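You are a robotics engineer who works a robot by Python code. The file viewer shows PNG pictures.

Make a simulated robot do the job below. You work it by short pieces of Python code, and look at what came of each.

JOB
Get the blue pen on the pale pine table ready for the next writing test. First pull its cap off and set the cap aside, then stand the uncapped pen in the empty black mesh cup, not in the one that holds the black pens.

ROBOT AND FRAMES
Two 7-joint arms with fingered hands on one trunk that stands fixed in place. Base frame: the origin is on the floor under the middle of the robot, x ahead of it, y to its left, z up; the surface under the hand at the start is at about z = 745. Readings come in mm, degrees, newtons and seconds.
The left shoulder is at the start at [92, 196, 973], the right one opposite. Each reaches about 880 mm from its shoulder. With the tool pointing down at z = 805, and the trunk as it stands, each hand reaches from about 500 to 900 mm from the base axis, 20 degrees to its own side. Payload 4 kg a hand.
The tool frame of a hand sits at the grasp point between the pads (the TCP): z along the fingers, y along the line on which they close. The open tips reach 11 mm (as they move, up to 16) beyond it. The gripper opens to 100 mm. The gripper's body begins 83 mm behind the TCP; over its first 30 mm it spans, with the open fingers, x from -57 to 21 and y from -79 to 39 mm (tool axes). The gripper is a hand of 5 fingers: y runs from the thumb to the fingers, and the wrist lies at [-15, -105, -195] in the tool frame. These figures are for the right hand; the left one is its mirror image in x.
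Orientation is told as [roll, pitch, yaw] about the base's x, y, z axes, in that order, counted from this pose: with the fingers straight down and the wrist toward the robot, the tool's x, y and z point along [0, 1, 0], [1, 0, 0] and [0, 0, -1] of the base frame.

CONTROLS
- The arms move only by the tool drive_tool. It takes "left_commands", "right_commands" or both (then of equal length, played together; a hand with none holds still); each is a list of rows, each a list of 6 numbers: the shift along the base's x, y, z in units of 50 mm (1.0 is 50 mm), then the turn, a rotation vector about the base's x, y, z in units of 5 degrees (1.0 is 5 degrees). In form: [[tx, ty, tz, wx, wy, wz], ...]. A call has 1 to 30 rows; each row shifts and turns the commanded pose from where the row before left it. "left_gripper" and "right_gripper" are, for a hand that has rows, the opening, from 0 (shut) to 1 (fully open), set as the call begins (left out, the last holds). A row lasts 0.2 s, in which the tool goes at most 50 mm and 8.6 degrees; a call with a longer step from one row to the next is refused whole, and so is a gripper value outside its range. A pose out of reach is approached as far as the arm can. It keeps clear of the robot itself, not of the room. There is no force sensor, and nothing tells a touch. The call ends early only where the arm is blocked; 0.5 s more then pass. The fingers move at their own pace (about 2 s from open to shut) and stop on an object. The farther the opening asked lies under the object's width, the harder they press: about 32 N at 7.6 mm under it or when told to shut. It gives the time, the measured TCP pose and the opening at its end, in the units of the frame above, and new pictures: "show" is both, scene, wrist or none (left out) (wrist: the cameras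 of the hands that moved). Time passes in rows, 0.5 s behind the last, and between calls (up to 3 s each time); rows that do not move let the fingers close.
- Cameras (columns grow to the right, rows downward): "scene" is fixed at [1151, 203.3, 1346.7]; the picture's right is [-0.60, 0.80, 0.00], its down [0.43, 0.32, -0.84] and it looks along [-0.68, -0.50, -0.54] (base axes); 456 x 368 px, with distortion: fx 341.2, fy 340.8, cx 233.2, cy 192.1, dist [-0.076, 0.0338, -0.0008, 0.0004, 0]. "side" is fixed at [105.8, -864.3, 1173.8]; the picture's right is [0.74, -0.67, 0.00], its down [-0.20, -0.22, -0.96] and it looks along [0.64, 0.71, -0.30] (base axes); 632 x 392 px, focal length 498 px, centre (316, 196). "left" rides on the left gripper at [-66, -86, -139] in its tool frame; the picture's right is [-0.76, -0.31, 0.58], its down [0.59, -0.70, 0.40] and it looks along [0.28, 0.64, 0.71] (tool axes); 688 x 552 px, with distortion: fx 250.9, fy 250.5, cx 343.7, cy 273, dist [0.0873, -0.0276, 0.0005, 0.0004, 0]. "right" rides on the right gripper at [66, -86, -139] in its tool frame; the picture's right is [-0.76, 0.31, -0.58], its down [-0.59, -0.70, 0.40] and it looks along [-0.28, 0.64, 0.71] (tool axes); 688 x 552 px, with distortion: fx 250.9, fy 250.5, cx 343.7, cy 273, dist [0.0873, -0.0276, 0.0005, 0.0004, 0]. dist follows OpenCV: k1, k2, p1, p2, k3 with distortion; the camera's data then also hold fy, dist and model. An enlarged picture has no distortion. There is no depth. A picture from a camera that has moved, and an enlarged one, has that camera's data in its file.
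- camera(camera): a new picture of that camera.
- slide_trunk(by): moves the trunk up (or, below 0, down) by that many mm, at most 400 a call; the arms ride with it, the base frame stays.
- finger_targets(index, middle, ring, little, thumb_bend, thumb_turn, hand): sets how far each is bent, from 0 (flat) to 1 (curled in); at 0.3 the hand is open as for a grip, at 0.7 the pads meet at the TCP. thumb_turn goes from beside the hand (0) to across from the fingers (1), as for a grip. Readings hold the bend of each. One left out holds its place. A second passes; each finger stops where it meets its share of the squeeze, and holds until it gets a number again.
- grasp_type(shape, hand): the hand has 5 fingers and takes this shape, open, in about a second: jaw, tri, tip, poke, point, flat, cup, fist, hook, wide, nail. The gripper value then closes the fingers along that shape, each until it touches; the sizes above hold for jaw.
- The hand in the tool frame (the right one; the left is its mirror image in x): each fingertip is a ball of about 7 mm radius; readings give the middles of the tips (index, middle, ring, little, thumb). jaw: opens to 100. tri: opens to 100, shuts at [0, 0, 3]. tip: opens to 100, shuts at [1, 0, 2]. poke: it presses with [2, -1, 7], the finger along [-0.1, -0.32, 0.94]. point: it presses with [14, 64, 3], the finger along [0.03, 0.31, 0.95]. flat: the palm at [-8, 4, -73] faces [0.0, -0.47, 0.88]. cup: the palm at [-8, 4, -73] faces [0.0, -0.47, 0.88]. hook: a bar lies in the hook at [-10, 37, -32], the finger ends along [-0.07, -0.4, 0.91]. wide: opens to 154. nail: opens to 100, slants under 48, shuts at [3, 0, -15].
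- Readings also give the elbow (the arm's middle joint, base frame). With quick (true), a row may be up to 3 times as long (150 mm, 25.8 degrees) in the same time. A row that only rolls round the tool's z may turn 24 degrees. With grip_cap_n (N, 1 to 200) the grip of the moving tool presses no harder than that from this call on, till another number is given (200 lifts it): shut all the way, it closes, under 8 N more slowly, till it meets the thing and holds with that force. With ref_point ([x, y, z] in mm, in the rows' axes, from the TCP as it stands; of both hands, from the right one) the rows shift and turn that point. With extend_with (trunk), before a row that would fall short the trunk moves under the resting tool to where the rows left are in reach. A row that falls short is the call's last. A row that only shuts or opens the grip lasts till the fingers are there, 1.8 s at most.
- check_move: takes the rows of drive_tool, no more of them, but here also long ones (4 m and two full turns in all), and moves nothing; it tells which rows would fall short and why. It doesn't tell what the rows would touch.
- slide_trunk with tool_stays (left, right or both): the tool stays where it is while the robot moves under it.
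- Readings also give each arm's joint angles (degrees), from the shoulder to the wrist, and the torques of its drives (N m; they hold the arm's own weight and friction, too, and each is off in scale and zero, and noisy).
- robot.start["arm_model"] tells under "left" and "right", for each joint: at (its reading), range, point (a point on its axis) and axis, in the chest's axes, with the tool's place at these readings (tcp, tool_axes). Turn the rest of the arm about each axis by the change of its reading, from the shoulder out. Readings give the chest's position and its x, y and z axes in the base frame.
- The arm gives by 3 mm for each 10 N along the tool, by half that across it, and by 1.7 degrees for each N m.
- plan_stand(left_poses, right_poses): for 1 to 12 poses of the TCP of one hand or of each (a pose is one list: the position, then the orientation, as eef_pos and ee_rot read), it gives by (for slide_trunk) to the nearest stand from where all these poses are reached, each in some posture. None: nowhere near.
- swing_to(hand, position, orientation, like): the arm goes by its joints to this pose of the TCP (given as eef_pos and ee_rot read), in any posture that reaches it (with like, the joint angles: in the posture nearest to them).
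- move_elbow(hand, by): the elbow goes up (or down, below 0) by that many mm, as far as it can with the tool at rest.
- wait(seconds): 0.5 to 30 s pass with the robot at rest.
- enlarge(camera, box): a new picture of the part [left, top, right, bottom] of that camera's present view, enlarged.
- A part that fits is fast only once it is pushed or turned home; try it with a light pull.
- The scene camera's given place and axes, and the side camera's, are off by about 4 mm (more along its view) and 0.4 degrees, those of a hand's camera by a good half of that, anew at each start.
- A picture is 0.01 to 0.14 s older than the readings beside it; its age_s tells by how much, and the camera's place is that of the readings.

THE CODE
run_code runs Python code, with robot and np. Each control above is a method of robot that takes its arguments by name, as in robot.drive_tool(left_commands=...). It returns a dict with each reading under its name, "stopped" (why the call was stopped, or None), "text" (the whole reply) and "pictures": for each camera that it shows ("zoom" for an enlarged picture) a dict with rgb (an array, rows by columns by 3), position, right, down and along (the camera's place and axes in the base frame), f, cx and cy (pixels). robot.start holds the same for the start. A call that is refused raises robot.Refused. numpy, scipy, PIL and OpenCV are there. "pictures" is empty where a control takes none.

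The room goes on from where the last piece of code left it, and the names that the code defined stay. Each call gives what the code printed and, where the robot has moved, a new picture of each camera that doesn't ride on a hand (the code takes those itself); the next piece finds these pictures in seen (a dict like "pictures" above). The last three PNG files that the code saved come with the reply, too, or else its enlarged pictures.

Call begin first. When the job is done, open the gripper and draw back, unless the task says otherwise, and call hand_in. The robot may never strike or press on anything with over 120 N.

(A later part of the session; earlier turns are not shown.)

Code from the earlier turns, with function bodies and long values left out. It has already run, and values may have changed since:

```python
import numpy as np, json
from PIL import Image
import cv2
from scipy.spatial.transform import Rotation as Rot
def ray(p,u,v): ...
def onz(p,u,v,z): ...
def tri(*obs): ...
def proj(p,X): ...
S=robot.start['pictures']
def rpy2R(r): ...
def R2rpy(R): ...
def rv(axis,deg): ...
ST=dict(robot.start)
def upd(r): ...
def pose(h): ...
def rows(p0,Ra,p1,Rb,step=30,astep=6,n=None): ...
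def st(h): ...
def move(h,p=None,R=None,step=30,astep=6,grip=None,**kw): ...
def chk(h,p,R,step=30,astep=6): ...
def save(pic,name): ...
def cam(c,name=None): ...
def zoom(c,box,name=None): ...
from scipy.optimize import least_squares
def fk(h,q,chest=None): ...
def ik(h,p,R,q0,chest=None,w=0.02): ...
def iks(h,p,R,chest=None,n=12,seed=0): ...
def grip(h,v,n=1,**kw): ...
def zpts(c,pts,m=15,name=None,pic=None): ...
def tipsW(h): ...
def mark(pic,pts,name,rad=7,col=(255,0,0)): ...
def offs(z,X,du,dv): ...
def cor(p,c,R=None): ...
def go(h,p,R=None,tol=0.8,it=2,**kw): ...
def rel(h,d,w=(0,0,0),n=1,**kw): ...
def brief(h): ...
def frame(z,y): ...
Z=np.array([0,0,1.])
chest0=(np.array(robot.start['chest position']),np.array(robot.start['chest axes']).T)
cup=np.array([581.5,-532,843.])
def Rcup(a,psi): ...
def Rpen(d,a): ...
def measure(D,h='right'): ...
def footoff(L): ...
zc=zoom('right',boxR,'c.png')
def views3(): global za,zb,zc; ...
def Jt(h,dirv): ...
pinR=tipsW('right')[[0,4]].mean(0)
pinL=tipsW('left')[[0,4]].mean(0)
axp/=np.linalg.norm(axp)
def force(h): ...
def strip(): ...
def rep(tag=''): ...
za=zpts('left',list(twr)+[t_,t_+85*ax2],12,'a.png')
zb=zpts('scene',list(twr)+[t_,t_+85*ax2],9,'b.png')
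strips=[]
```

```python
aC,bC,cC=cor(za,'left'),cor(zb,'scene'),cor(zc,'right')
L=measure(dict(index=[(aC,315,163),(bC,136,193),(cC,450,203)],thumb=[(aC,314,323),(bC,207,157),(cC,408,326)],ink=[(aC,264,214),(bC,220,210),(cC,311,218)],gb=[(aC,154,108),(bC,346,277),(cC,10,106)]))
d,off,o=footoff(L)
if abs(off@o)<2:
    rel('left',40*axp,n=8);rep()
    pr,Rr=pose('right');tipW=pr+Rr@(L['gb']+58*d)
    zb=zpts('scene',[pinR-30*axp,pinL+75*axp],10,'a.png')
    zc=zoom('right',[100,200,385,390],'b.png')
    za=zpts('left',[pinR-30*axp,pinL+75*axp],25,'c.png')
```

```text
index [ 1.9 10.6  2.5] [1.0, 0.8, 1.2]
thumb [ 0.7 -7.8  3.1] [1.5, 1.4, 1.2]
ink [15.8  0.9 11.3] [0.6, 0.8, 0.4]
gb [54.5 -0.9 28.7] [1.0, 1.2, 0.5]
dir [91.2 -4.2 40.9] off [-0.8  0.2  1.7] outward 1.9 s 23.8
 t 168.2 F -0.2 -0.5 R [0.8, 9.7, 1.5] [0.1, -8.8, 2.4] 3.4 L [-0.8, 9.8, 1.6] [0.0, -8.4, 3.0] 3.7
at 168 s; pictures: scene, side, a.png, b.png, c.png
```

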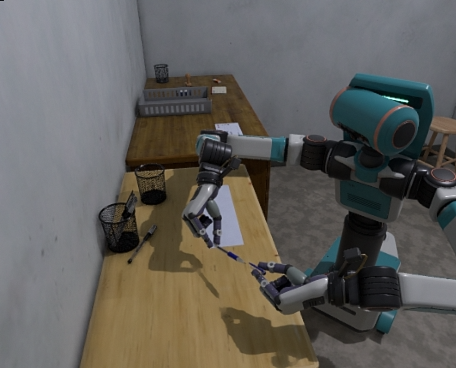

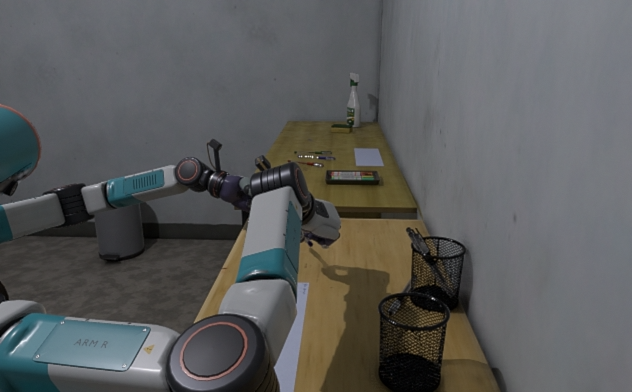

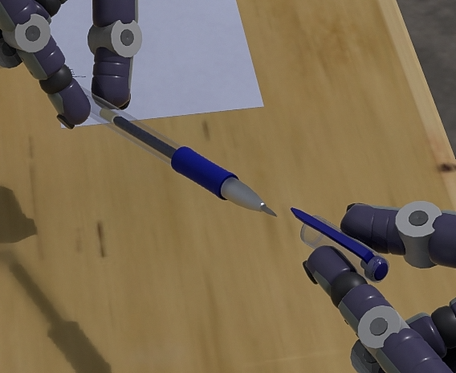

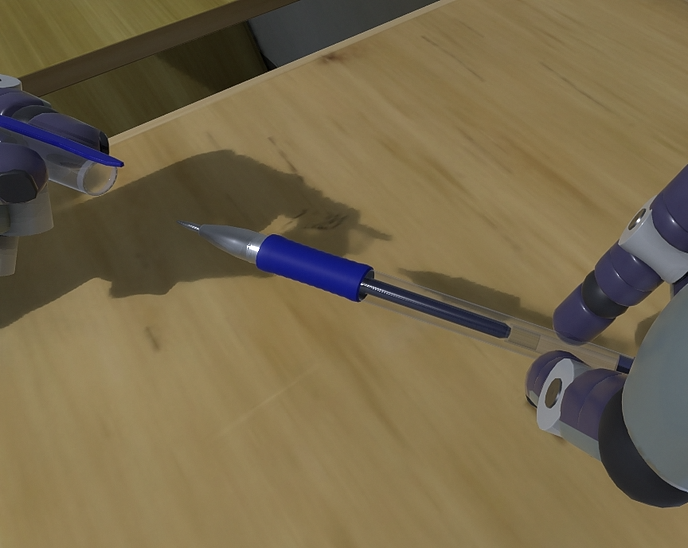

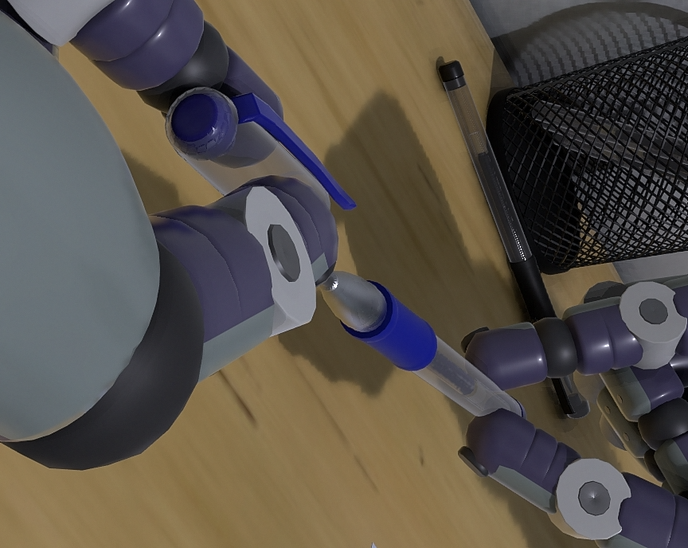

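```python
aC,bC,cC=cor(za,'left'),cor(zb,'scene'),cor(zc,'right')
L=measure(dict(tip=[(bC,277,216),(cC,177,222)],gb=[(bC,182,160),(cC,367,285),(aC,410,343)],ink=[(bC,115,119),(cC,510,331)]))
dP=L['tip']-L['ink'];dP/=np.linalg.norm(dP);print(dP*100);tipT=L['tip'].copy()
LL=measure(dict(end=[(aC,197,117),(bC,379,269)],cliptip=[(aC,354,207),(bC,291,209),(cC,123,165)],mouth=[(bC,312,232),(cC,99,180)]),'left')
print('black pen',onz(cor(S['scene'],'scene'),155,226,751),onz(cor(S['scene'],'scene'),129,262,751))
def Rvert(dT,psi):
    y=np.array([np.cos(np.radians(psi)),np.sin(np.radians(psi)),0])
    yt=np.array([0,1.,0]);yt=yt-dT*(yt@dT);yt/=np.linalg.norm(yt)
    A=np.c_[dT,yt,np.cross(dT,yt)];B=np.c_[-Z,y,np.cross(-Z,y)];return B@A.T
RV=Rvert(dP,0);print(R2rpy(RV))
pW=np.array([630,-380,772.])-RV@tipT;print(pW)
print(chk('right',pW,RV,step=15,astep=4))
q=np.array(ST['right_joint angles']);p0,Ra=pose('right');w=Rot.from_matrix(RV@Ra.T).as_rotvec()
for s in np.linspace(0,1,7):
    p=p0+(pW-p0)*s;R=Rot.from_rotvec(w*s).as_matrix()@Ra;q,e=ik('right',p,R,q);pts=fk('right',q)[2]
    print(round(s,2),'tip',p+R@tipT,'cam',p+R@np.array([66,-86,-139]),'elbow',pts[3],'wrist',pts[5],np.round(q),round(e,1))
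```

```text
tip [103.7  -4.9  56.6] [0.8, 0.8]
gb [52.7 -1.7 31.7] [0.6, 0.4, 0.4]
ink [15.2  0.6 11.1] [0.8, 0.8]
[88.8 -5.6 45.7]
end [ -4.    2.2 -14.7] [0.8, 0.8]
cliptip [-2.7  2.3 28.2] [0.4, 1.1, 0.9]
mouth [ 3.1  2.5 18.8] [1.2, 1.2]
black pen [ 681.1 -415.7  751. ] [ 817.9 -360.7  751. ]
[-62.8  -3.2  -0. ]
[ 628.3 -377.1  890.2]
every row is in reach
right fingertips at the last pose, as now bent (base frame): [[638.0, -377.0, 890.0], [611.0, -336.0, 919.0], [607.0, -337.0, 935.0], [608.0, -335.0, 946.0], [619.0, -378.0, 889.0]]
0.0 tip [717.7 -80.9 831.7] cam [ 598.8 -203.3  962.7] elbow [ 327.2 -488.2  848.5] wrist [ 553.6 -292.6  956.8] [118.  63. -72. 108.  78. -62.  77.] 0.0
0.17 tip [ 704.5 -110.1  810.3] cam [ 593.2 -192.   975.1] elbow [ 336.4 -479.6  871.9] wrist [ 550.5 -280.   996.8] [125.  60. -74. 106.  76. -76.  68.] 0.0
0.33 tip [ 690.2 -149.3  790. ] cam [ 586.3 -182.5  975.4] elbow [ 344.4 -469.9  893.6] wrist [ 547.  -261.4 1023. ] [131.  57. -77. 105.  72. -88.  58.] 0.0
0.5 tip [ 675.2 -197.8  773.9] cam [ 577.9 -178.3  964.7] elbow [ 348.8 -461.7  911.6] wrist [ 542.3 -240.9 1034.4] [136.  55. -81. 105.  66. -97.  49.] 0.0
0.67 tip [ 659.9 -253.9  764.3] cam [ 567.7 -182.3  945. ] elbow [ 348.8 -457.3  924.7] wrist [ 536.1 -222.9 1031. ] [ 140.   54.  -86.  107.   59. -103.   39.] 0.0
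0.83 tip [ 644.7 -315.6  763.3] cam [ 555.7 -196.8  919. ] elbow [ 343.9 -458.1  932.5] wrist [ 527.9 -211.6 1014.2] [ 143.   54.  -92.  111.   50. -107.   29.] 0.0
1.0 tip [ 630. -380.  772.] cam [ 542.2 -223.3  890.3] elbow [ 333.5 -464.9  934.7] wrist [ 517.7 -210.6  986.6] [ 145.   56.  -99.  115.   40. -109.   19.] 0.0
at 168 s; pictures: scene, side
```

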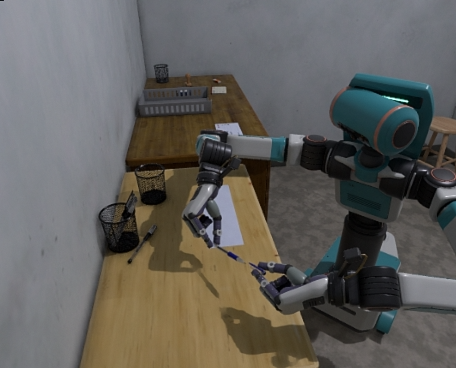

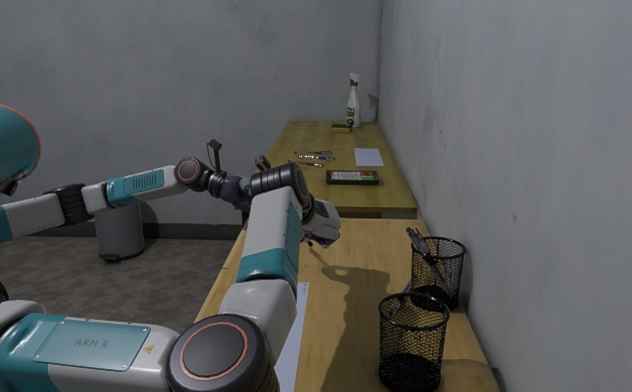

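```python
RV=Rvert(dP,10);pW=np.array([630,-380,792.])-RV@tipT
p0,Ra=pose('right');w=Rot.from_matrix(RV@Ra.T).as_rotvec()
boxP=[100,200,385,390];s0=zc
move('right',p0+(pW-p0)*0.5,Rot.from_rotvec(w*0.5).as_matrix()@Ra,step=12,astep=4);st('right')
s1=zoom('right',boxP)
ok=abs(ST['right_fingertips'][0][1]-ST['right_fingertips'][4][1])>16.5
if ok:
    move('right',pW,RV,step=12,astep=4);st('right')
s2=zoom('right',boxP)
Image.fromarray(np.vstack([s0['rgb'][150:450],s1['rgb'][150:450],s2['rgb'][150:450]])).save('a.png')
```

```text
right pos [ 657.8 -285.9  860.9] rot [-12.4  -7.5  -4. ] open 3.4 tip 
  q [135.5, 57.3, -79.9, 107.0, 66.5, -93.6, 44.9] elbow [340.9, -468.7, 910.7] 
  tips [[0.8, 9.7, 1.5], [-8.4, -16.3, -47.2], [-23.2, -19.1, -55.1], [-32.2, -16.6, -61.2], [0.1, -8.8, 2.4]] bend [0.68, 1.0, 1.0, 1.0, 0.69, 1.0] 
  tq [15.36, -2.81, 7.52, -1.33, -0.79, 0.32, -0.01]
right pos [ 629.1 -376.3  911.4] rot [-62.5  -2.9  10.4] open 3.4 tip 
  q [143.3, 61.2, -91.7, 118.4, 41.1, -102.2, 9.4] elbow [313.0, -481.8, 924.4] 
  tips [[0.8, 9.7, 1.5], [-8.4, -16.3, -47.2], [-23.2, -19.1, -55.1], [-32.2, -16.6, -61.2], [0.1, -8.8, 2.4]] bend [0.68, 1.0, 1.0, 1.0, 0.69, 1.0] 
  tq [13.57, -4.92, 7.12, -1.99, -1.07, 0.15, -0.07]
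at 174 s; pictures: scene, side, a.png
```

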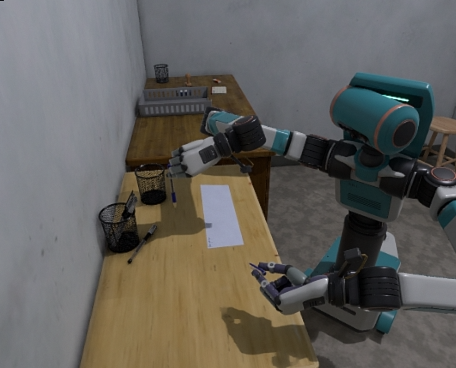

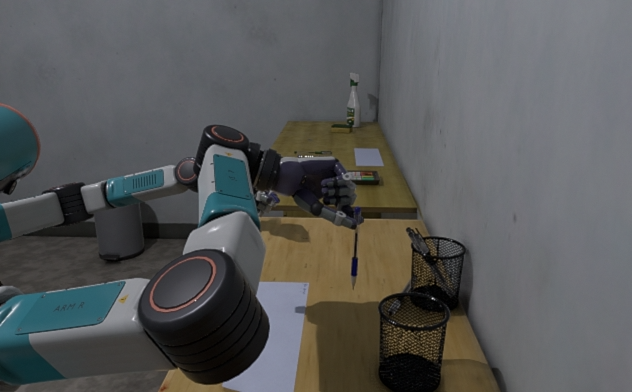

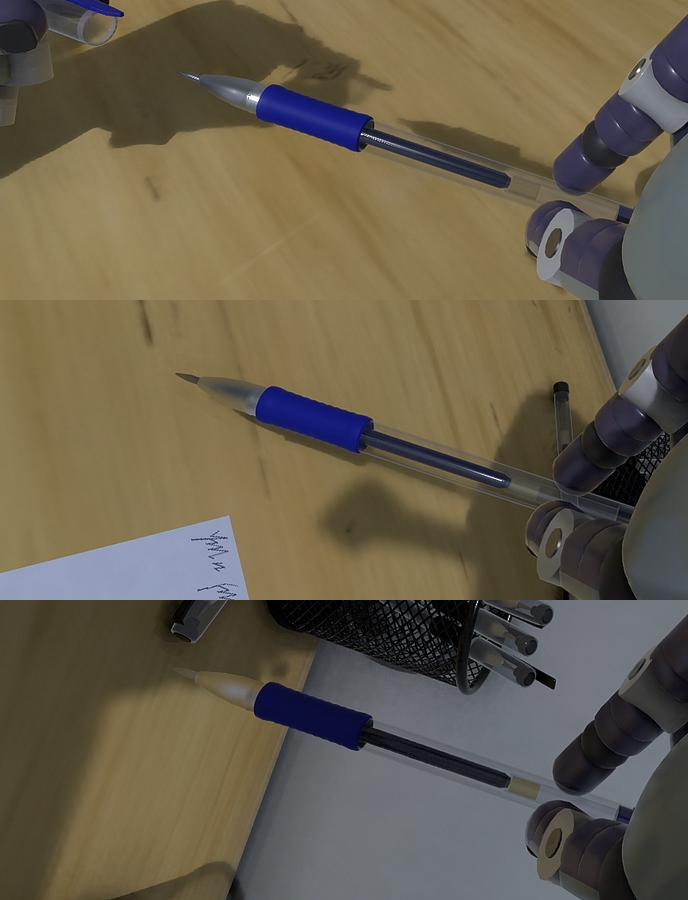

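```python
RC=rpy2R([-22,0,-15]);pC=np.array([775,-115,800.])
print(chk('left',pC,RC,step=15,astep=4));
q=np.array(ST['left_joint angles']);p0,Ra=pose('left');w=Rot.from_matrix(RC@Ra.T).as_rotvec()
for s in np.linspace(0,1,5):
    p=p0+(pC+[0,0,15]-p0)*s;R=Rot.from_rotvec(w*s).as_matrix()@Ra;q,e=ik('left',p,R,q);pts=fk('left',q)[2]
    print(round(s,2),'knuckle',p+R@np.array([55,45,-25]),'cam',p+R@np.array([-66,-86,-139]),'elbow',pts[3],'wrist',pts[5],np.round(q),round(e,1))
for zz,RR_ in((770,RC),(756,rpy2R([-10,0,-15]))):
    q,e=ik('left',np.array([782,-90,zz]),RR_,q);print(np.round(q),e,fk('left',q)[2][3])
```

```text
every row is in reach
left fingertips at the last pose, as now bent (base frame): [[784.0, -118.0, 798.0], [767.0, -85.0, 842.0], [768.0, -68.0, 842.0], [773.0, -58.0, 845.0], [767.0, -113.0, 797.0]]
0.0 knuckle [753.5 -20.6 777.4] cam [695.8 105.4 937.3] elbow [432.9 378.7 794.1] wrist [660.9 169.5 868.5] [105.  37. -69.  87. 115. -32.  73.] 0.0
0.25 knuckle [776.3 -24.9 782.2] cam [701.8  60.1 961.1] elbow [451.9 349.2 829.1] wrist [680.7 142.6 908. ] [113.  31. -73.  80. 110. -42.  66.] 0.0
0.5 knuckle [798.  -33.7 791.6] cam [701.9   8.4 975.4] elbow [466.3 311.9 864.4] wrist [693.  103.2 944.1] [119.  25. -78.  73. 104. -49.  59.] 0.0
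0.75 knuckle [817.4 -48.1 804. ] cam [697.3 -46.7 978.2] elbow [474.5 267.  896.5] wrist [697.9  53.4 972.6] [125.  17. -83.  65.  99. -55.  52.] 0.0
1.0 knuckle [834.1 -68.3 817.6] cam [ 689.6 -101.6  968.6] elbow [475.8 215.7 921.8] wrist [695.9  -3.8 990.1] [130.   8. -88.  58.  93. -60.  44.] 0.0
[126.  13. -89.  62.  91. -56.  44.] 0.0025388028673840398 [478.6 242.  898.4]
[129.   9. -95.  61.  86. -60.  45.] 0.0014520063608485733 [477.9 216.5 913.3]
at 174 s; pictures: scene, side
```

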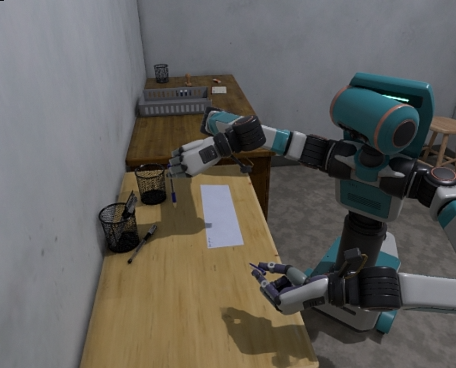

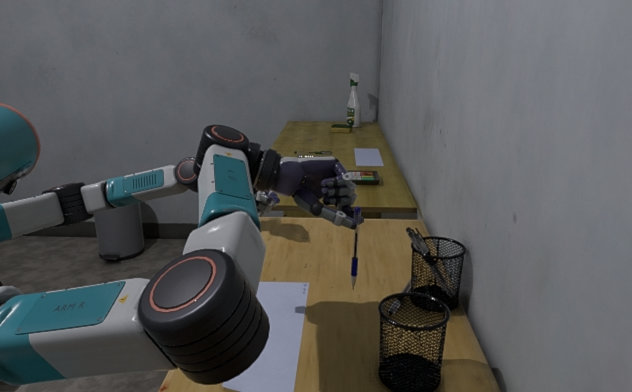

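```python
move('left',pC+[0,0,15],RC,step=15,astep=4)
go('left',np.array([775,-115,782.]),RC,step=12,it=1);st('left')
pl,Rl=pose('left')
za=zoom('left',[290,285,420,390],'a.png')
zb=zpts('scene',[pl+[0,0,25],pl+[0,0,-38],pl+[0,50,-20]],12,'b.png')
zc=zpts('side',[pl+[0,0,25],pl+[0,0,-38],pl+[0,50,-20]],12,'c.png')
```

```text
left pos [ 774.6 -116.1  781.3] rot [-22.3  -0.1 -15.2] open 3.9 tip 
  q [126.9, 10.0, -87.1, 61.7, 89.3, -58.0, 46.6] elbow [482.4, 228.4, 896.8] 
  tips [[-0.8, 9.8, 1.6], [7.9, -15.0, -49.4], [22.9, -18.5, -54.8], [32.1, -17.1, -62.1], [0.0, -8.4, 3.0]] bend [0.67, 1.0, 1.0, 1.0, 0.7, 1.0] 
  tq [20.54, 0.09, 7.66, -0.89, -0.19, 0.77, 0.04]
at 181 s; pictures: scene, side, a.png, b.png, c.png
```

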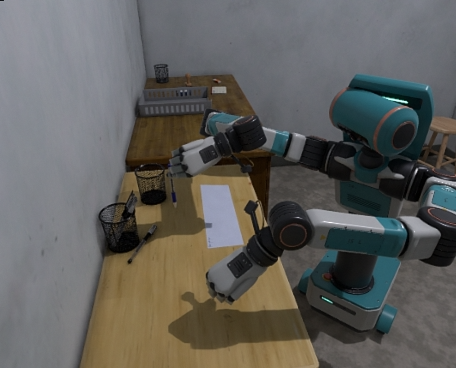

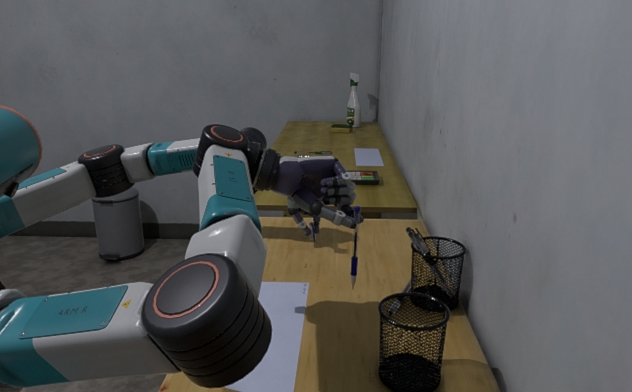

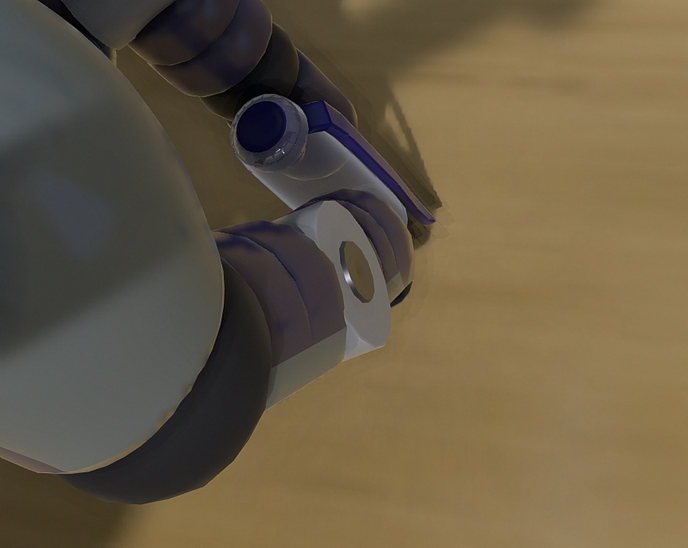

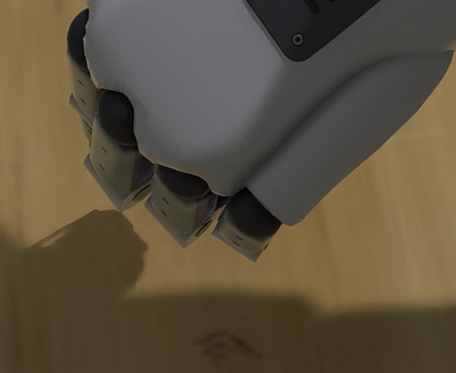

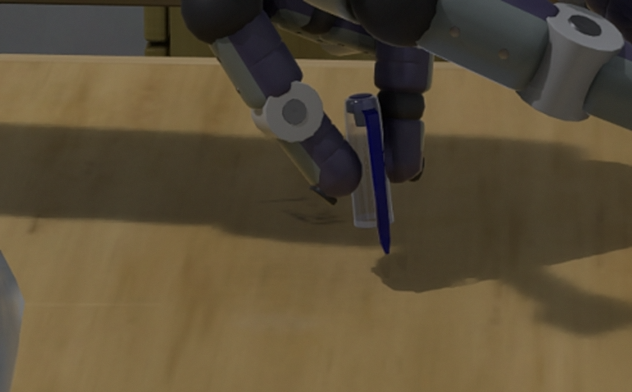

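```python
hx=np.array([0.259,0.966,0]);hy=np.array([0.966,-0.259,0])
ims=[]
def look():
    pl,Rl=pose('left');a=zoom('side',[292,208,338,252]);b=zoom('left',[290,285,420,390])
    ims.append(np.hstack([cv2.resize(a['rgb'],(560,347)),cv2.resize(b['rgb'],(436,347))]));brief('left')
rel('left',[0,0,-9],n=3);look()
rel('left',5*hx+[0,0,-4],w=4*hy,n=3);look()
rel('left',5*hx+[0,0,-5],w=4*hy,n=3);look()
Image.fromarray(np.vstack(ims)).save('a.png')
```

```text
[ 774.4 -116.8  771.6] [-22.3  -0.1 -15.2] 3.9 [19.84, 0.3, 7.59, -0.88, -0.1, 0.76, -0.06]
[ 774.6 -109.6  770.1] [-17.8  -0.2 -15.2] 3.9 [18.74, -0.4, 7.59, -1.16, -0.04, 0.52, -0.01]
[ 775.8 -106.5  764.5] [-13.9  -0.2 -15.4] 3.9 [19.23, 2.16, 6.5, -1.34, -0.3, 0.54, 0.05]
at 184 s; pictures: scene, side, a.png
```

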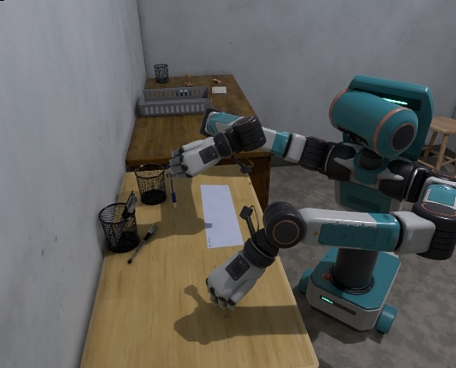

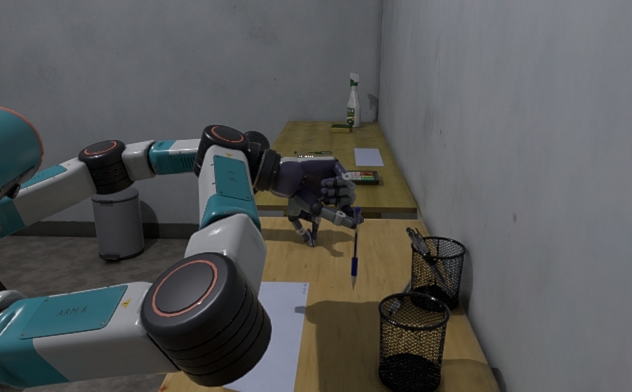

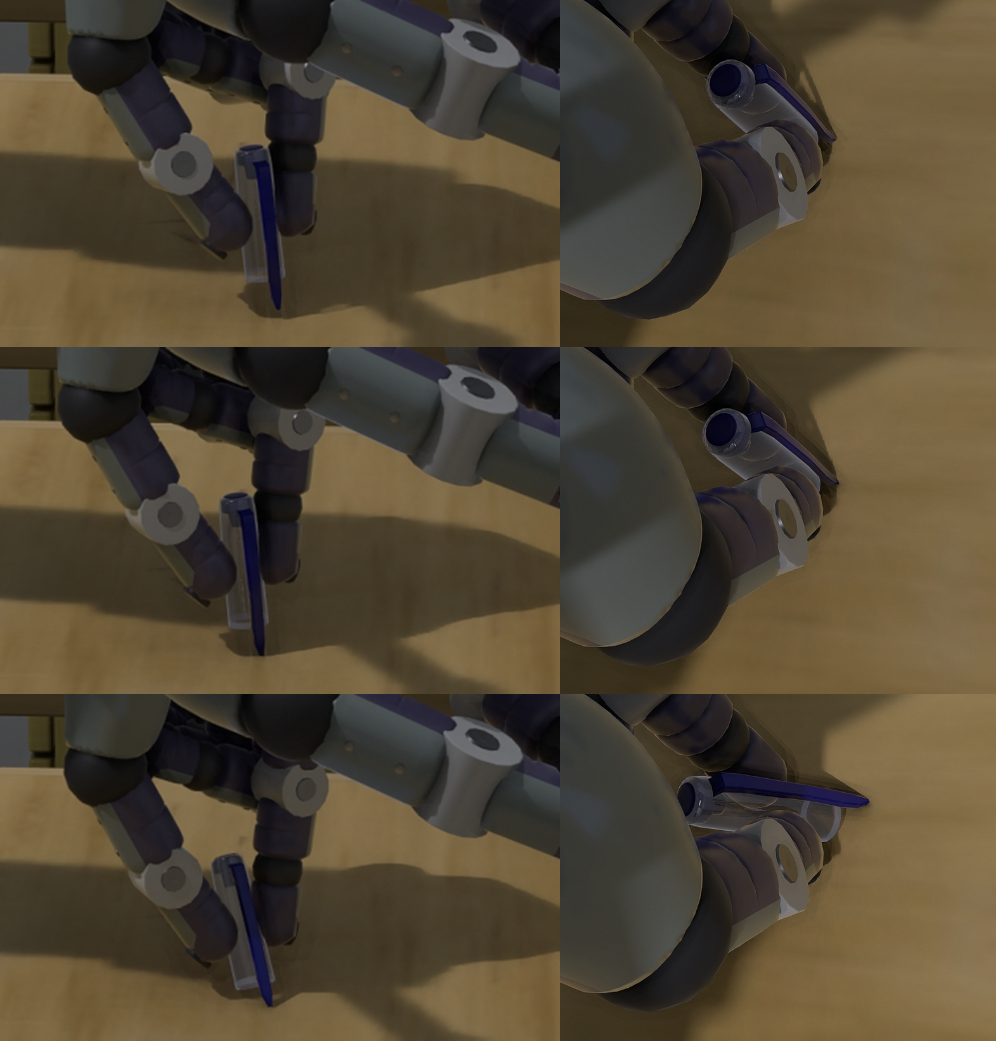

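```python
ims=[]
rel('left',5*hx+[0,0,-3.5],w=3*hy,n=3);look()
rel('left',3*hx+[0,0,-2.5],w=2*hy,n=2);look()
Image.fromarray(np.vstack(ims)).save('a.png')
s3=zoom('right',boxP,'b.png')
```

```text
[ 777.6 -101.7  762.1] [-11.   -0.1 -15.4] 3.9 [17.92, 1.18, 5.94, -2.57, -0.4, 0.2, -0.15]
[778.6 -99.5 760.3] [ -8.7   0.  -15.2] 0.9 [20.24, 0.69, 7.5, -1.65, -0.39, 0.51, -0.01]
at 187 s; pictures: scene, side, a.png, b.png
```

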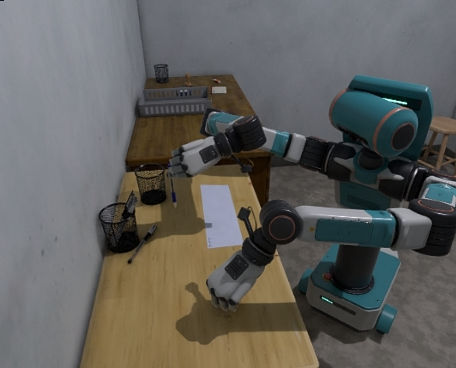

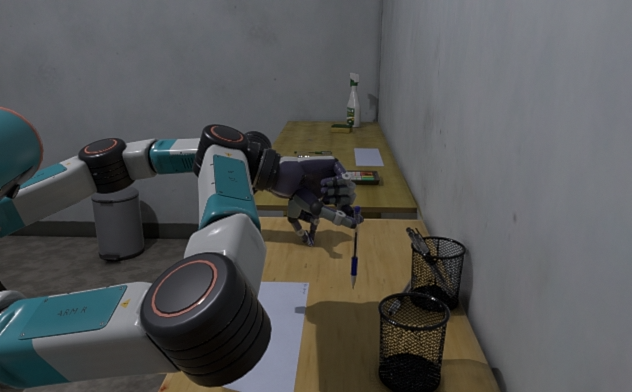

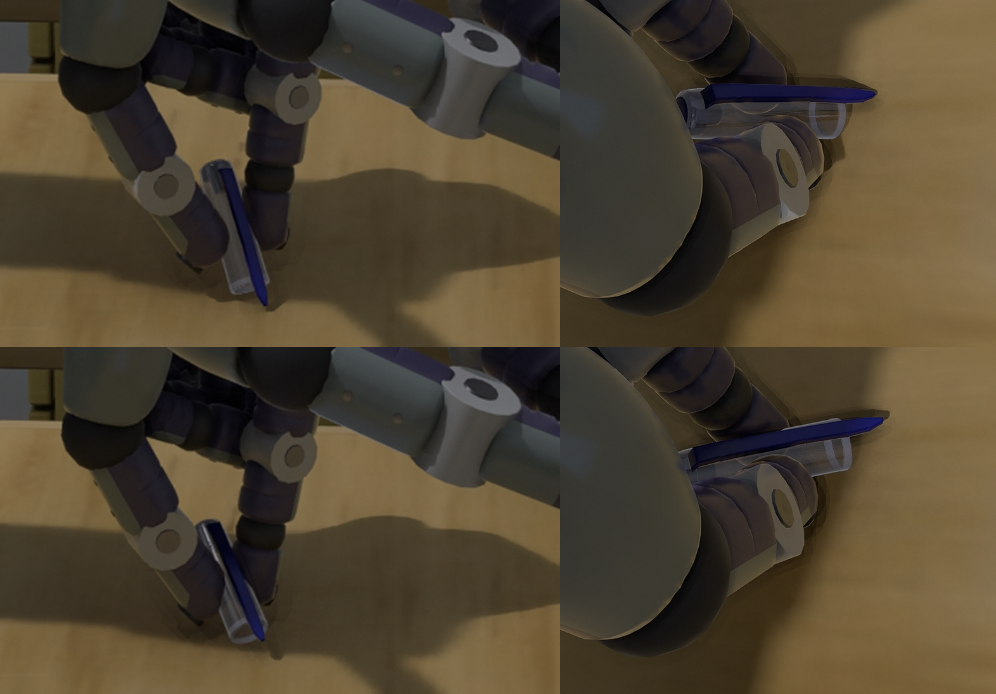

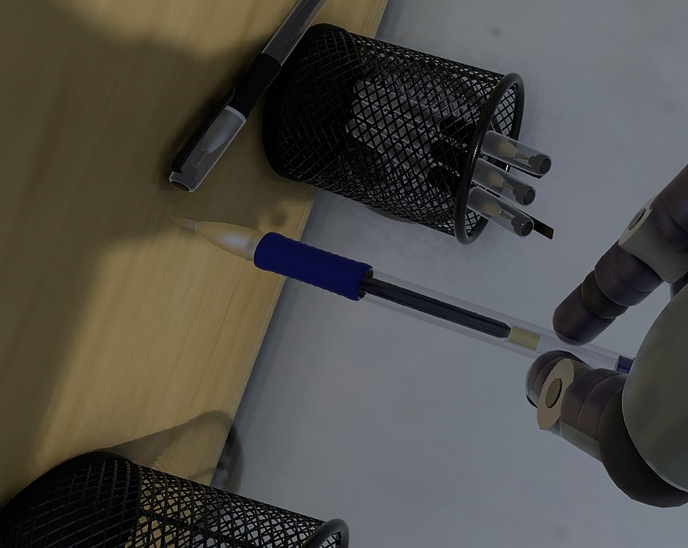

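```python
ims=[]
rel('left',[0,0,-1.5],n=1)
grip('left',0.13);look()
grip('left',0.4);look()
rel('left',[0,0,50],n=4);look()
Image.fromarray(np.vstack(ims)).save('a.png')
rel('left',[-70,130,60],n=6);st('left')
zb=zpts('scene',[[775,-105,750]],25,'b.png')
```

```text
[778.8 -98.  757.8] [ -8.7   0.  -15.2] 20.4 [20.35, 0.49, 7.74, -1.64, -0.31, 0.59, 0.0]
[778.2 -98.4 756.4] [ -8.7   0.  -15.2] 36.7 [20.19, 1.2, 7.35, -1.57, -0.31, 0.52, -0.01]
[ 778.2 -100.1  806.9] [ -8.7   0.  -15.2] 36.1 [19.67, 1.09, 7.04, -1.21, -0.34, 0.64, 0.03]
left pos [707.2  29.9 867.6] rot [ -8.8  -0.2 -15.3] open 36.1 tip 
  q [140.9, 29.7, -88.5, 83.6, 91.9, -72.9, 45.0] elbow [432.2, 336.9, 959.5] 
  tips [[-0.1, 25.7, 4.7], [9.3, -12.4, -32.6], [22.6, -16.9, -41.7], [33.6, -15.7, -48.3], [0.2, -27.9, 2.5]] bend [0.53, 0.91, 0.94, 0.95, 0.52, 1.0] 
  tq [17.28, -1.38, 7.5, -2.19, -0.17, 0.54, -0.02]
at 193 s; pictures: scene, side, a.png, b.png
```

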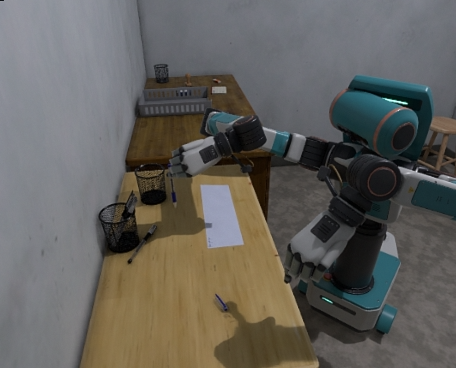

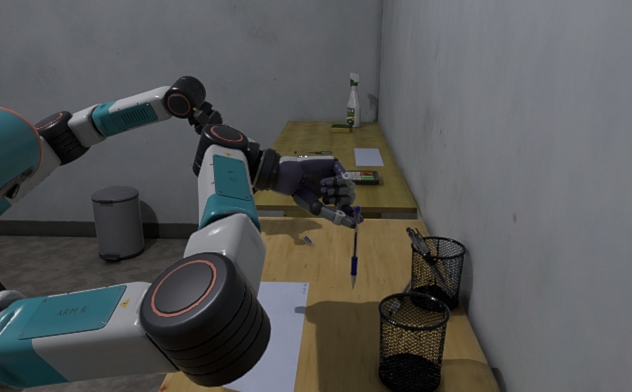

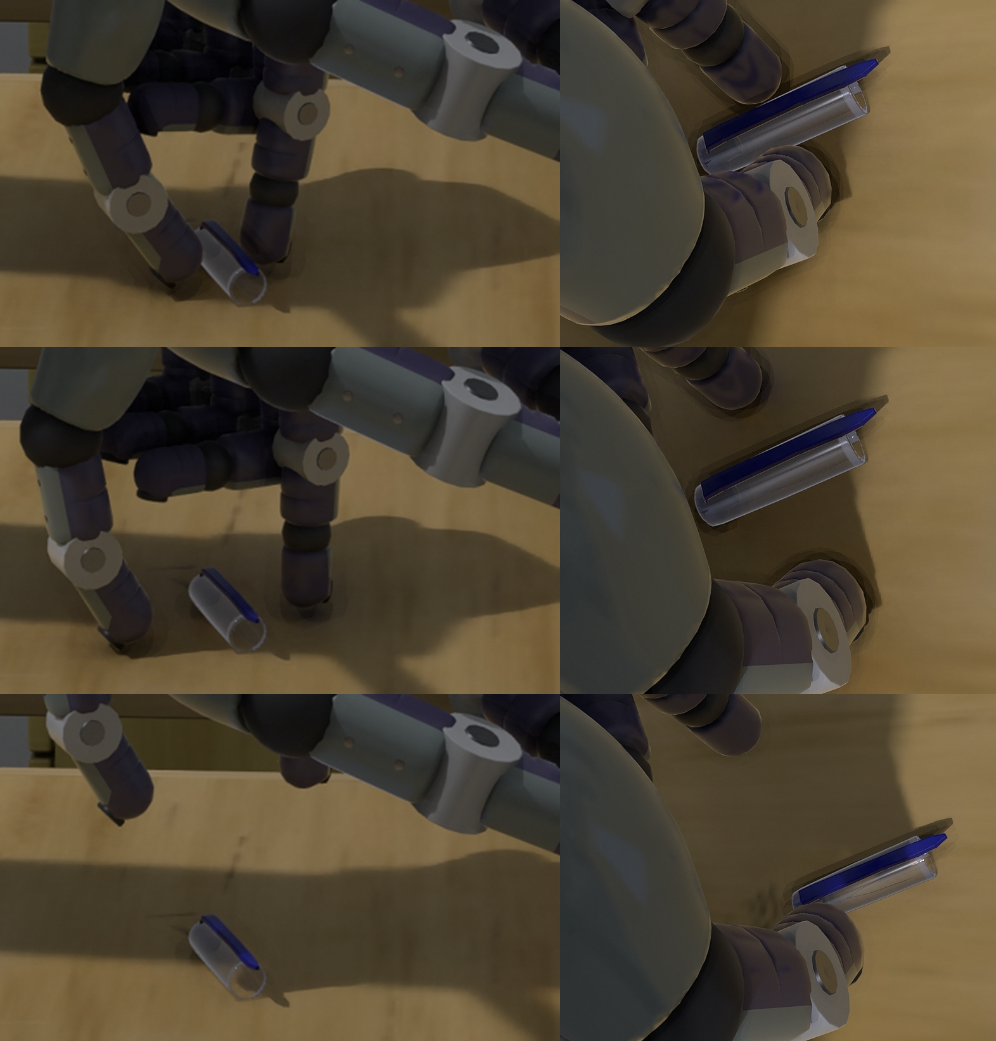

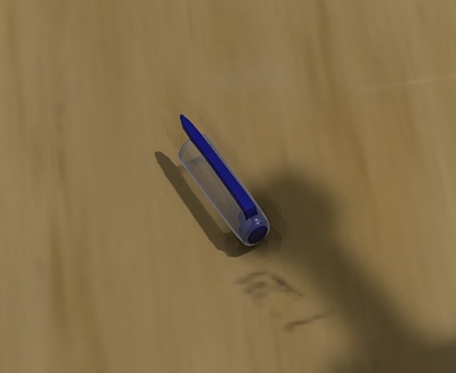

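```python
pr,Rr=pose('right')
za=zpts('scene',[cup+[0,0,20],cup+[0,0,-100],pr,pr+[0,0,-125]],22,'a.png')
zb=zoom('side',[335,205,465,392],'b.png')
zc=zpts('right',[cup+[0,0,20],cup+[0,0,-100],pr,pr+[0,0,-125]],45,'c.png')
print(pr+Rr@tipT)
```

```text
[ 631.3 -379.5  793.4]
at 193 s; pictures: a.png, b.png, c.png
```

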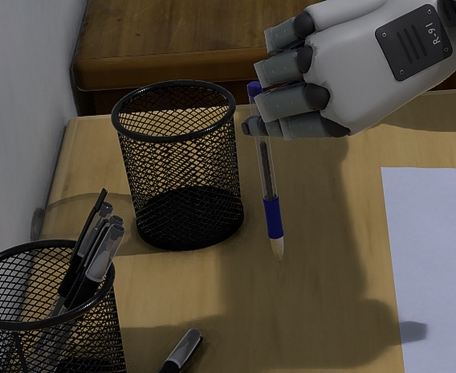

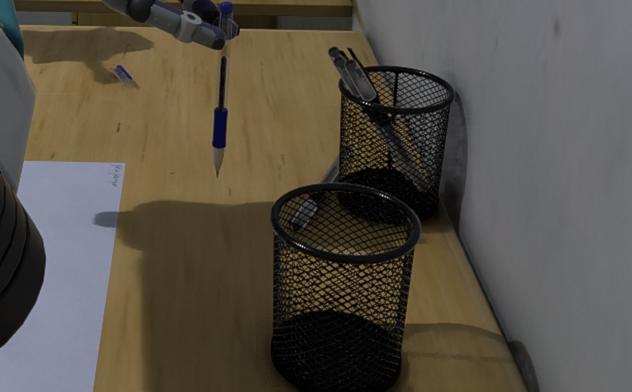

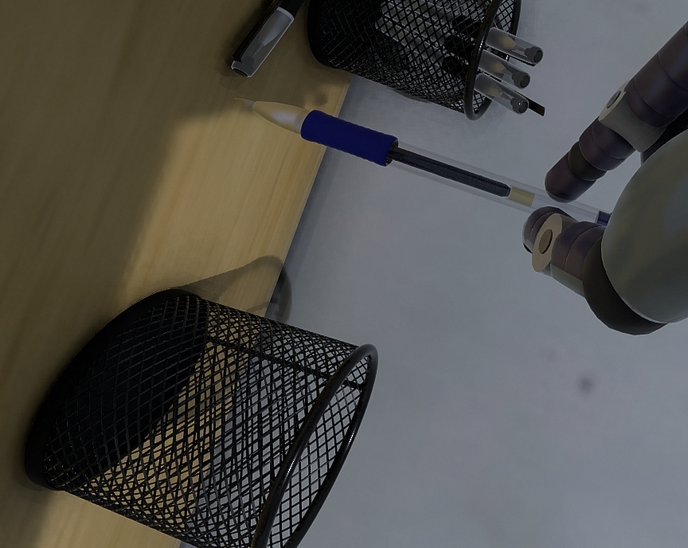

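```python
aC,bC,cC=cor(za,'scene'),cor(zb,'side'),cor(zc,'right')
obs=[(aC,p) for p in[(114,118),(160,85),(205,83),(232,102),(215,127),(160,139),(128,134)]]+[(bC,p) for p in[(275,214),(300,192),(340,186),(385,197),(417,228),(390,254),(345,260),(295,244)]]
def f(x): return [np.linalg.norm(onz(c,*p,x[2])[:2]-x[:2])-x[3] for c,p in obs]
s=least_squares(f,[581,-532,843,42]);print(s.x,np.array(s.fun));cupc=s.x[:3];cupr=s.x[3]
L=measure(dict(tip=[(aC,281,263),(bC,217,179),(cC,235,96)],tail=[(aC,254,85),(bC,227,4)],gb=[(aC,271,200),(bC,221,111),(cC,392,151)]))
tipT=L['tip'];tailT=L['tail'];dP=tipT-tailT;print(np.linalg.norm(dP));dP/=np.linalg.norm(dP);print(dP*100,Rr@dP*100)
print('base',onz(aC,190,216,750),onz(bC,336,352,750))
for zz in(875,750):
    for psi in(0,15):
        RV=Rvert(dP,psi);p=np.array([cupc[0],cupc[1],zz])-RV@tipT
        for ch,nm in((None,'low'),(chest0,'high')):
            q,e=ik('right',p,RV,np.array(ST['right_joint angles']),ch);print(zz,psi,nm,np.round(q),round(e,1),fk('right',q,ch)[2][3])
```

```text
[ 579.6 -533.   843.5   43.2] [ 0.5 -0.   1.3 -0.8  0.2 -0.1  1.2 -0.5 -0.9  1.  -0.7 -0.8 -1.6  1.
  0.2]
tip [103.2  -5.6  54.4] [3.2, 1.7, 2.9]
tail [-22.8   1.9  -4.9] [0.4, 0.4]
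gb [53.8 -1.  30.4] [0.3, 0.9, 0.8]
139.42000575393135
[90.4 -5.3 42.5] [ -0.8   3.8 -99.9]
base [ 581.1 -531.7  750. ] [ 578.6 -533.1  750. ]
875 0 low [ 153.   72.  -88.  107.   39. -100.  -11.] 0.0 [ 254.  -514.1  907.3]
875 0 high [ 131.   75. -103.  111.   30.  -89.    8.] 0.0 [ 201.7 -519.8 1022.2]
875 15 low [153.  79. -84. 110.  49. -88. -21.] 0.0 [ 219.4 -528.8  883.7]
875 15 high [ 133.   84. -102.  116.   34.  -74.   -3.] 0.0 [ 154.5 -534.5 1000.7]
750 0 low [142.  81. -94. 120.  32. -95.   2.] 0.0 [ 221.3 -531.8  859. ]
750 0 high [ 120.   76. -111.  114.   19.  -85.   23.] 0.0 [ 199.5 -523.6  992.9]
750 15 low [143.  90. -92. 124.  39. -79.  -8.] 0.0 [ 172.7 -540.4  836.7]
750 15 high [ 122.   86. -112.  119.   17.  -67.   15.] 0.0 [ 144.7 -537.2  978.7]
at 193 s; pictures: none, as the robot has not moved
```

```python
r=upd(robot.slide_trunk(by=90,tool_stays='both'));st('right');print(ST['chest position'])
RV=Rvert(dP,5)
pr,Rr=pose('right');tw_=pr+Rr@tipT
p1=np.array([tw_[0],tw_[1],878])-RV@tipT;p2=np.array([cupc[0],cupc[1],876])-RV@tipT
print(chk('right',p1,RV));print(chk('right',p2,RV))
move('right',p1,RV,step=15);brief('right')
s4=zoom('right',boxP)
if abs(ST['right_fingertips'][0][1]-ST['right_fingertips'][4][1])>16.5:
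    go('right',p2,RV,step=15,it=1);st('right')
pr,Rr=pose('right');print(pr+Rr@tipT)
za=zpts('scene',[cupc+[0,0,-100],pr],22,'a.png')
zb=zpts('side',[cupc+[0,0,-60],pr],30,'b.png')
zc=zpts('right',[cupc+[0,0,-100],pr],45,'c.png')
```

```text
right pos [ 629.5 -375.2  912. ] rot [-62.6  -3.   10.4] open 3.4 tip 
  q [129.8, 60.7, -99.9, 118.2, 33.1, -96.2, 18.6] elbow [293.5, -480.6, 985.7] 
  tips [[0.8, 9.7, 1.5], [-8.4, -16.3, -47.2], [-23.2, -19.1, -55.1], [-32.2, -16.6, -61.2], [0.1, -8.8, 2.4]] bend [0.68, 1.0, 1.0, 1.0, 0.69, 1.0] 
  tq [14.57, -3.21, 8.01, -1.11, -0.97, -0.03, -0.09]
[94.0, -0.8, 923.0]
every row is in reach
right fingertips at the last pose, as now bent (base frame): [[640.0, -372.0, 993.0], [609.0, -333.0, 1021.0], [605.0, -333.0, 1038.0], [606.0, -331.0, 1049.0], [621.0, -375.0, 993.0]]
every row is in reach
right fingertips at the last pose, as now bent (base frame): [[589.0, -529.0, 991.0], [558.0, -490.0, 1019.0], [554.0, -490.0, 1035.0], [556.0, -488.0, 1047.0], [570.0, -532.0, 990.0]]
[ 629.1 -372.5  993.5] [-64.5  -3.1   4.6] 3.4 [15.1, -4.65, 7.51, -1.79, -1.11, 0.04, -0.07]
right pos [ 579.3 -526.8  990.9] rot [-64.5  -3.    4.8] open 3.6 tip 
  q [137.0, 77.7, -94.1, 112.7, 35.4, -89.1, -2.8] elbow [202.1, -528.2, 970.0] 
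  tips [[0.8, 9.7, 1.5], [-8.4, -16.3, -47.2], [-23.2, -19.1, -55.1], [-32.2, -16.6, -61.2], [-0.4, -8.9, 3.0]] bend [0.68, 1.0, 1.0, 1.0, 0.69, 1.0] 
  tq [10.56, -6.42, 7.81, -0.71, -1.02, 0.31, -0.03]
[ 580.2 -531.4  874.2]
at 200 s; pictures: scene, side, a.png, b.png, c.png
```

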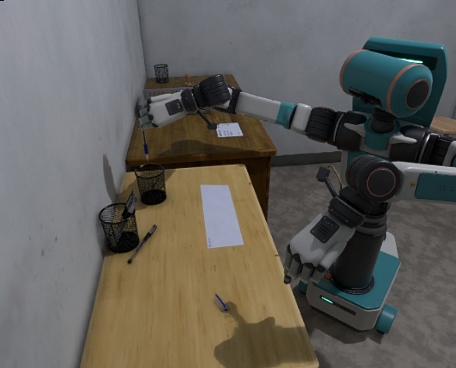

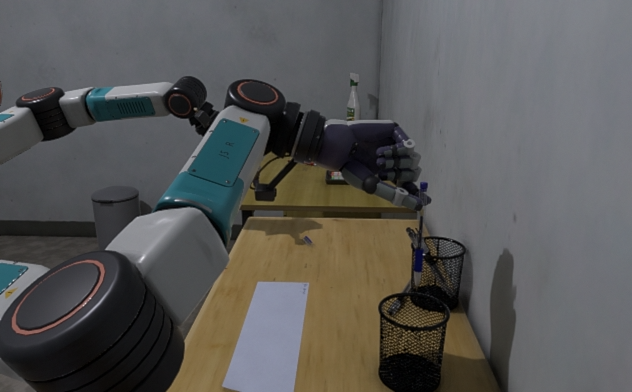

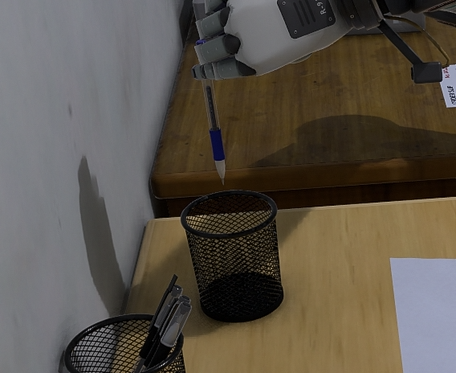

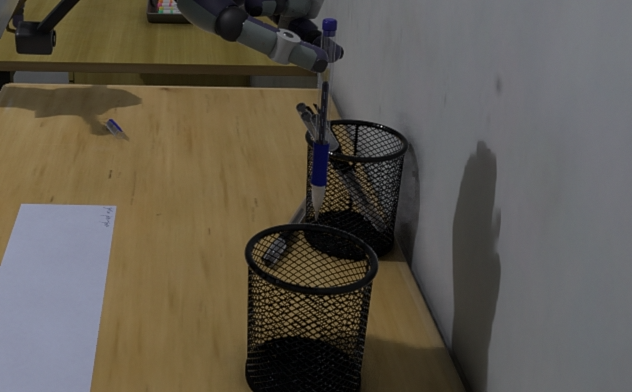

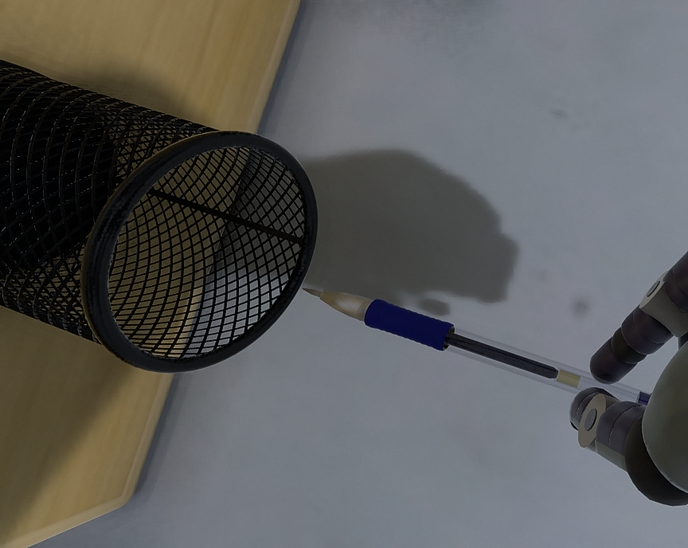

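```python
aC,bC,cC=cor(za,'scene'),cor(zb,'side'),cor(zc,'right')
L=measure(dict(tip=[(aC,224,187),(bC,315,221),(cC,302,288)]));print(pr+Rr@L['tip'])
move('right',np.array([cupc[0],cupc[1]-3,805])-RV@tipT,RV,step=12);brief('right')
RF=rv([1,0,0],10)@RV
print('lean',RF@(-dP)*100)
tipF=np.array([cupc[0],cupc[1]-16,757.])
go('right',tipF-RF@tipT,RF,step=8,astep=2.5,it=1);st('right')
pr,Rr=pose('right');print(pr+Rr@tipT)
za=zpts('scene',[cupc+[0,0,-100],pr+[0,0,30]],22,'a.png')
zb=zpts('side',[cupc+[0,0,-90],pr+[0,0,30]],40,'b.png')
zc=zpts('right',[cupc+[0,0,-100],pr+[0,0,20],cupc+[0,45,0]],40,'c.png')
```

```text
tip [104.5  -5.7  58. ] [0.3, 0.7, 0.4]
[ 580.5 -534.   871.5]
[ 577.7 -531.1  921.8] [-64.6  -3.    4.8] 3.6 [10.34, -4.67, 8.25, -0.87, -0.98, 0.31, -0.11]
lean [ -0.  -17.4  98.5]
right pos [ 577.3 -564.3  872.1] rot [-54.5  -4.    4.4] open 3.6 tip 
  q [125.7, 86.4, -96.4, 112.9, 34.8, -75.1, 7.6] elbow [162.3, -537.7, 931.6] 
  tips [[0.8, 9.7, 1.5], [-8.4, -16.3, -47.2], [-23.2, -19.1, -55.1], [-32.2, -16.6, -61.2], [-0.4, -8.9, 3.0]] bend [0.68, 1.0, 1.0, 1.0, 0.69, 1.0] 
  tq [9.61, -5.25, 8.67, -0.43, -0.87, 0.28, -0.1]
[ 578.6 -548.5  756.4]
at 204 s; pictures: scene, side, a.png, b.png, c.png
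```

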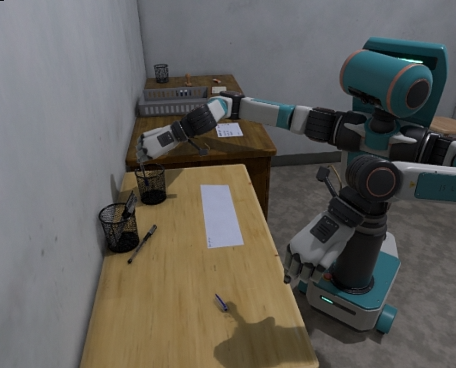

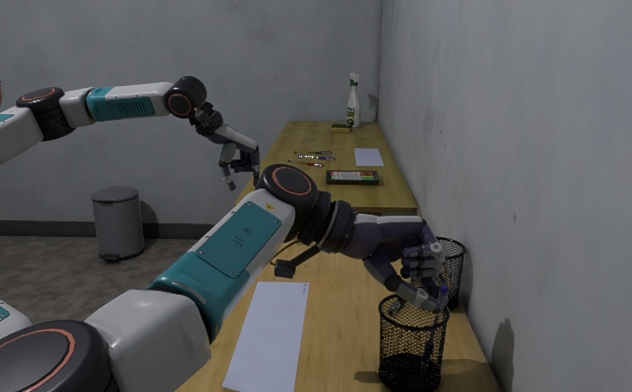

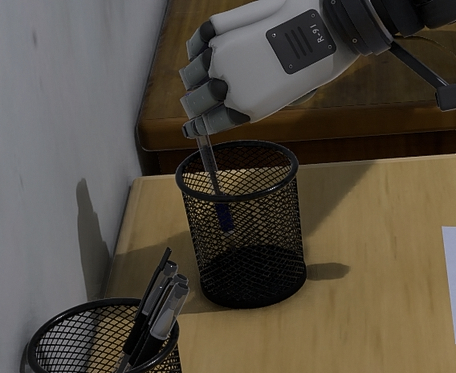

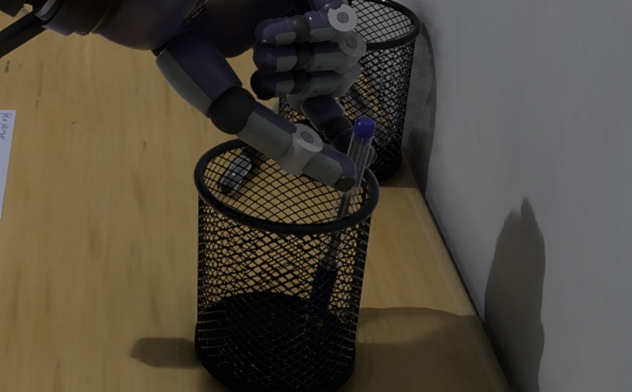

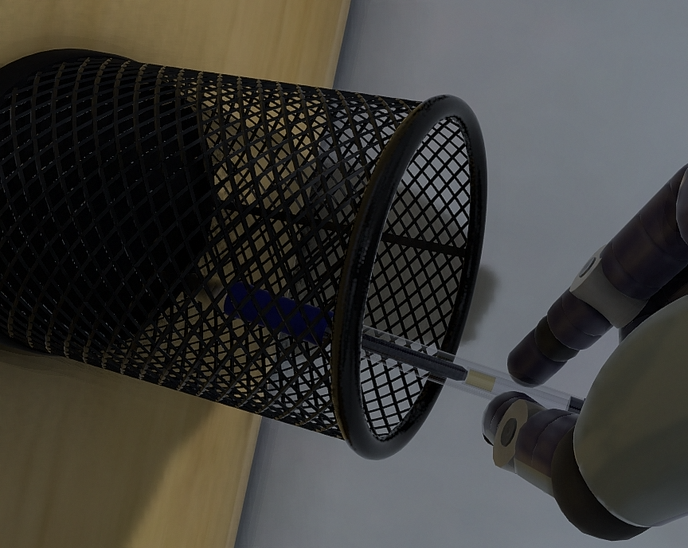

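```python
for dz in(2,1.5,1):
    rel('right',[0,0,-dz]);brief('right')
    if ST['right_joint torques'][4]>-0.62:break
grip('right',0.13);brief('right')
grip('right',0.4);upd(robot.wait(seconds=0.7));st('right')
pr,Rr=pose('right')
za=zpts('scene',[cupc+[0,0,-100],pr+[0,0,30]],22,'a.png')
zb=zpts('side',[cupc+[0,0,-90],pr+[0,0,30]],40,'b.png')
zc=zpts('right',[cupc+[0,0,-100],pr+[0,0,20],cupc+[0,45,0]],40,'c.png')
```

```text
[ 578.2 -563.9  868.6] [-54.7  -3.9   4.5] 3.6 [9.42, -4.08, 8.31, 0.21, -0.99, 0.34, -0.02]
[ 578.6 -564.2  868.3] [-54.6  -4.1   4.5] 3.6 [9.25, -4.25, 8.56, -0.17, -0.91, 0.39, -0.07]
[ 578.  -563.7  867.5] [-54.6  -4.    4.4] 3.6 [9.59, -5.11, 8.67, -0.43, -0.85, 0.33, -0.1]
[ 577.4 -566.   869.2] [-54.7  -4.    4.4] 13.7 [9.91, -4.06, 8.61, -0.36, -0.85, 0.39, -0.07]
right pos [ 577.4 -563.   867.7] rot [-54.6  -4.    4.4] open 39.6 tip 
  q [125.0, 86.5, -96.2, 113.0, 34.4, -74.9, 8.0] elbow [158.0, -537.5, 931.7] 
  tips [[0.1, 26.8, 4.3], [-8.6, -10.9, -31.9], [-23.9, -17.1, -40.5], [-34.3, -16.5, -49.1], [0.5, -28.5, 2.9]] bend [0.53, 0.91, 0.94, 0.96, 0.55, 1.0] 
  tq [9.1, -4.09, 8.54, 0.08, -1.0, 0.22, -0.01]
at 212 s; pictures: scene, side, a.png, b.png, c.png
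```

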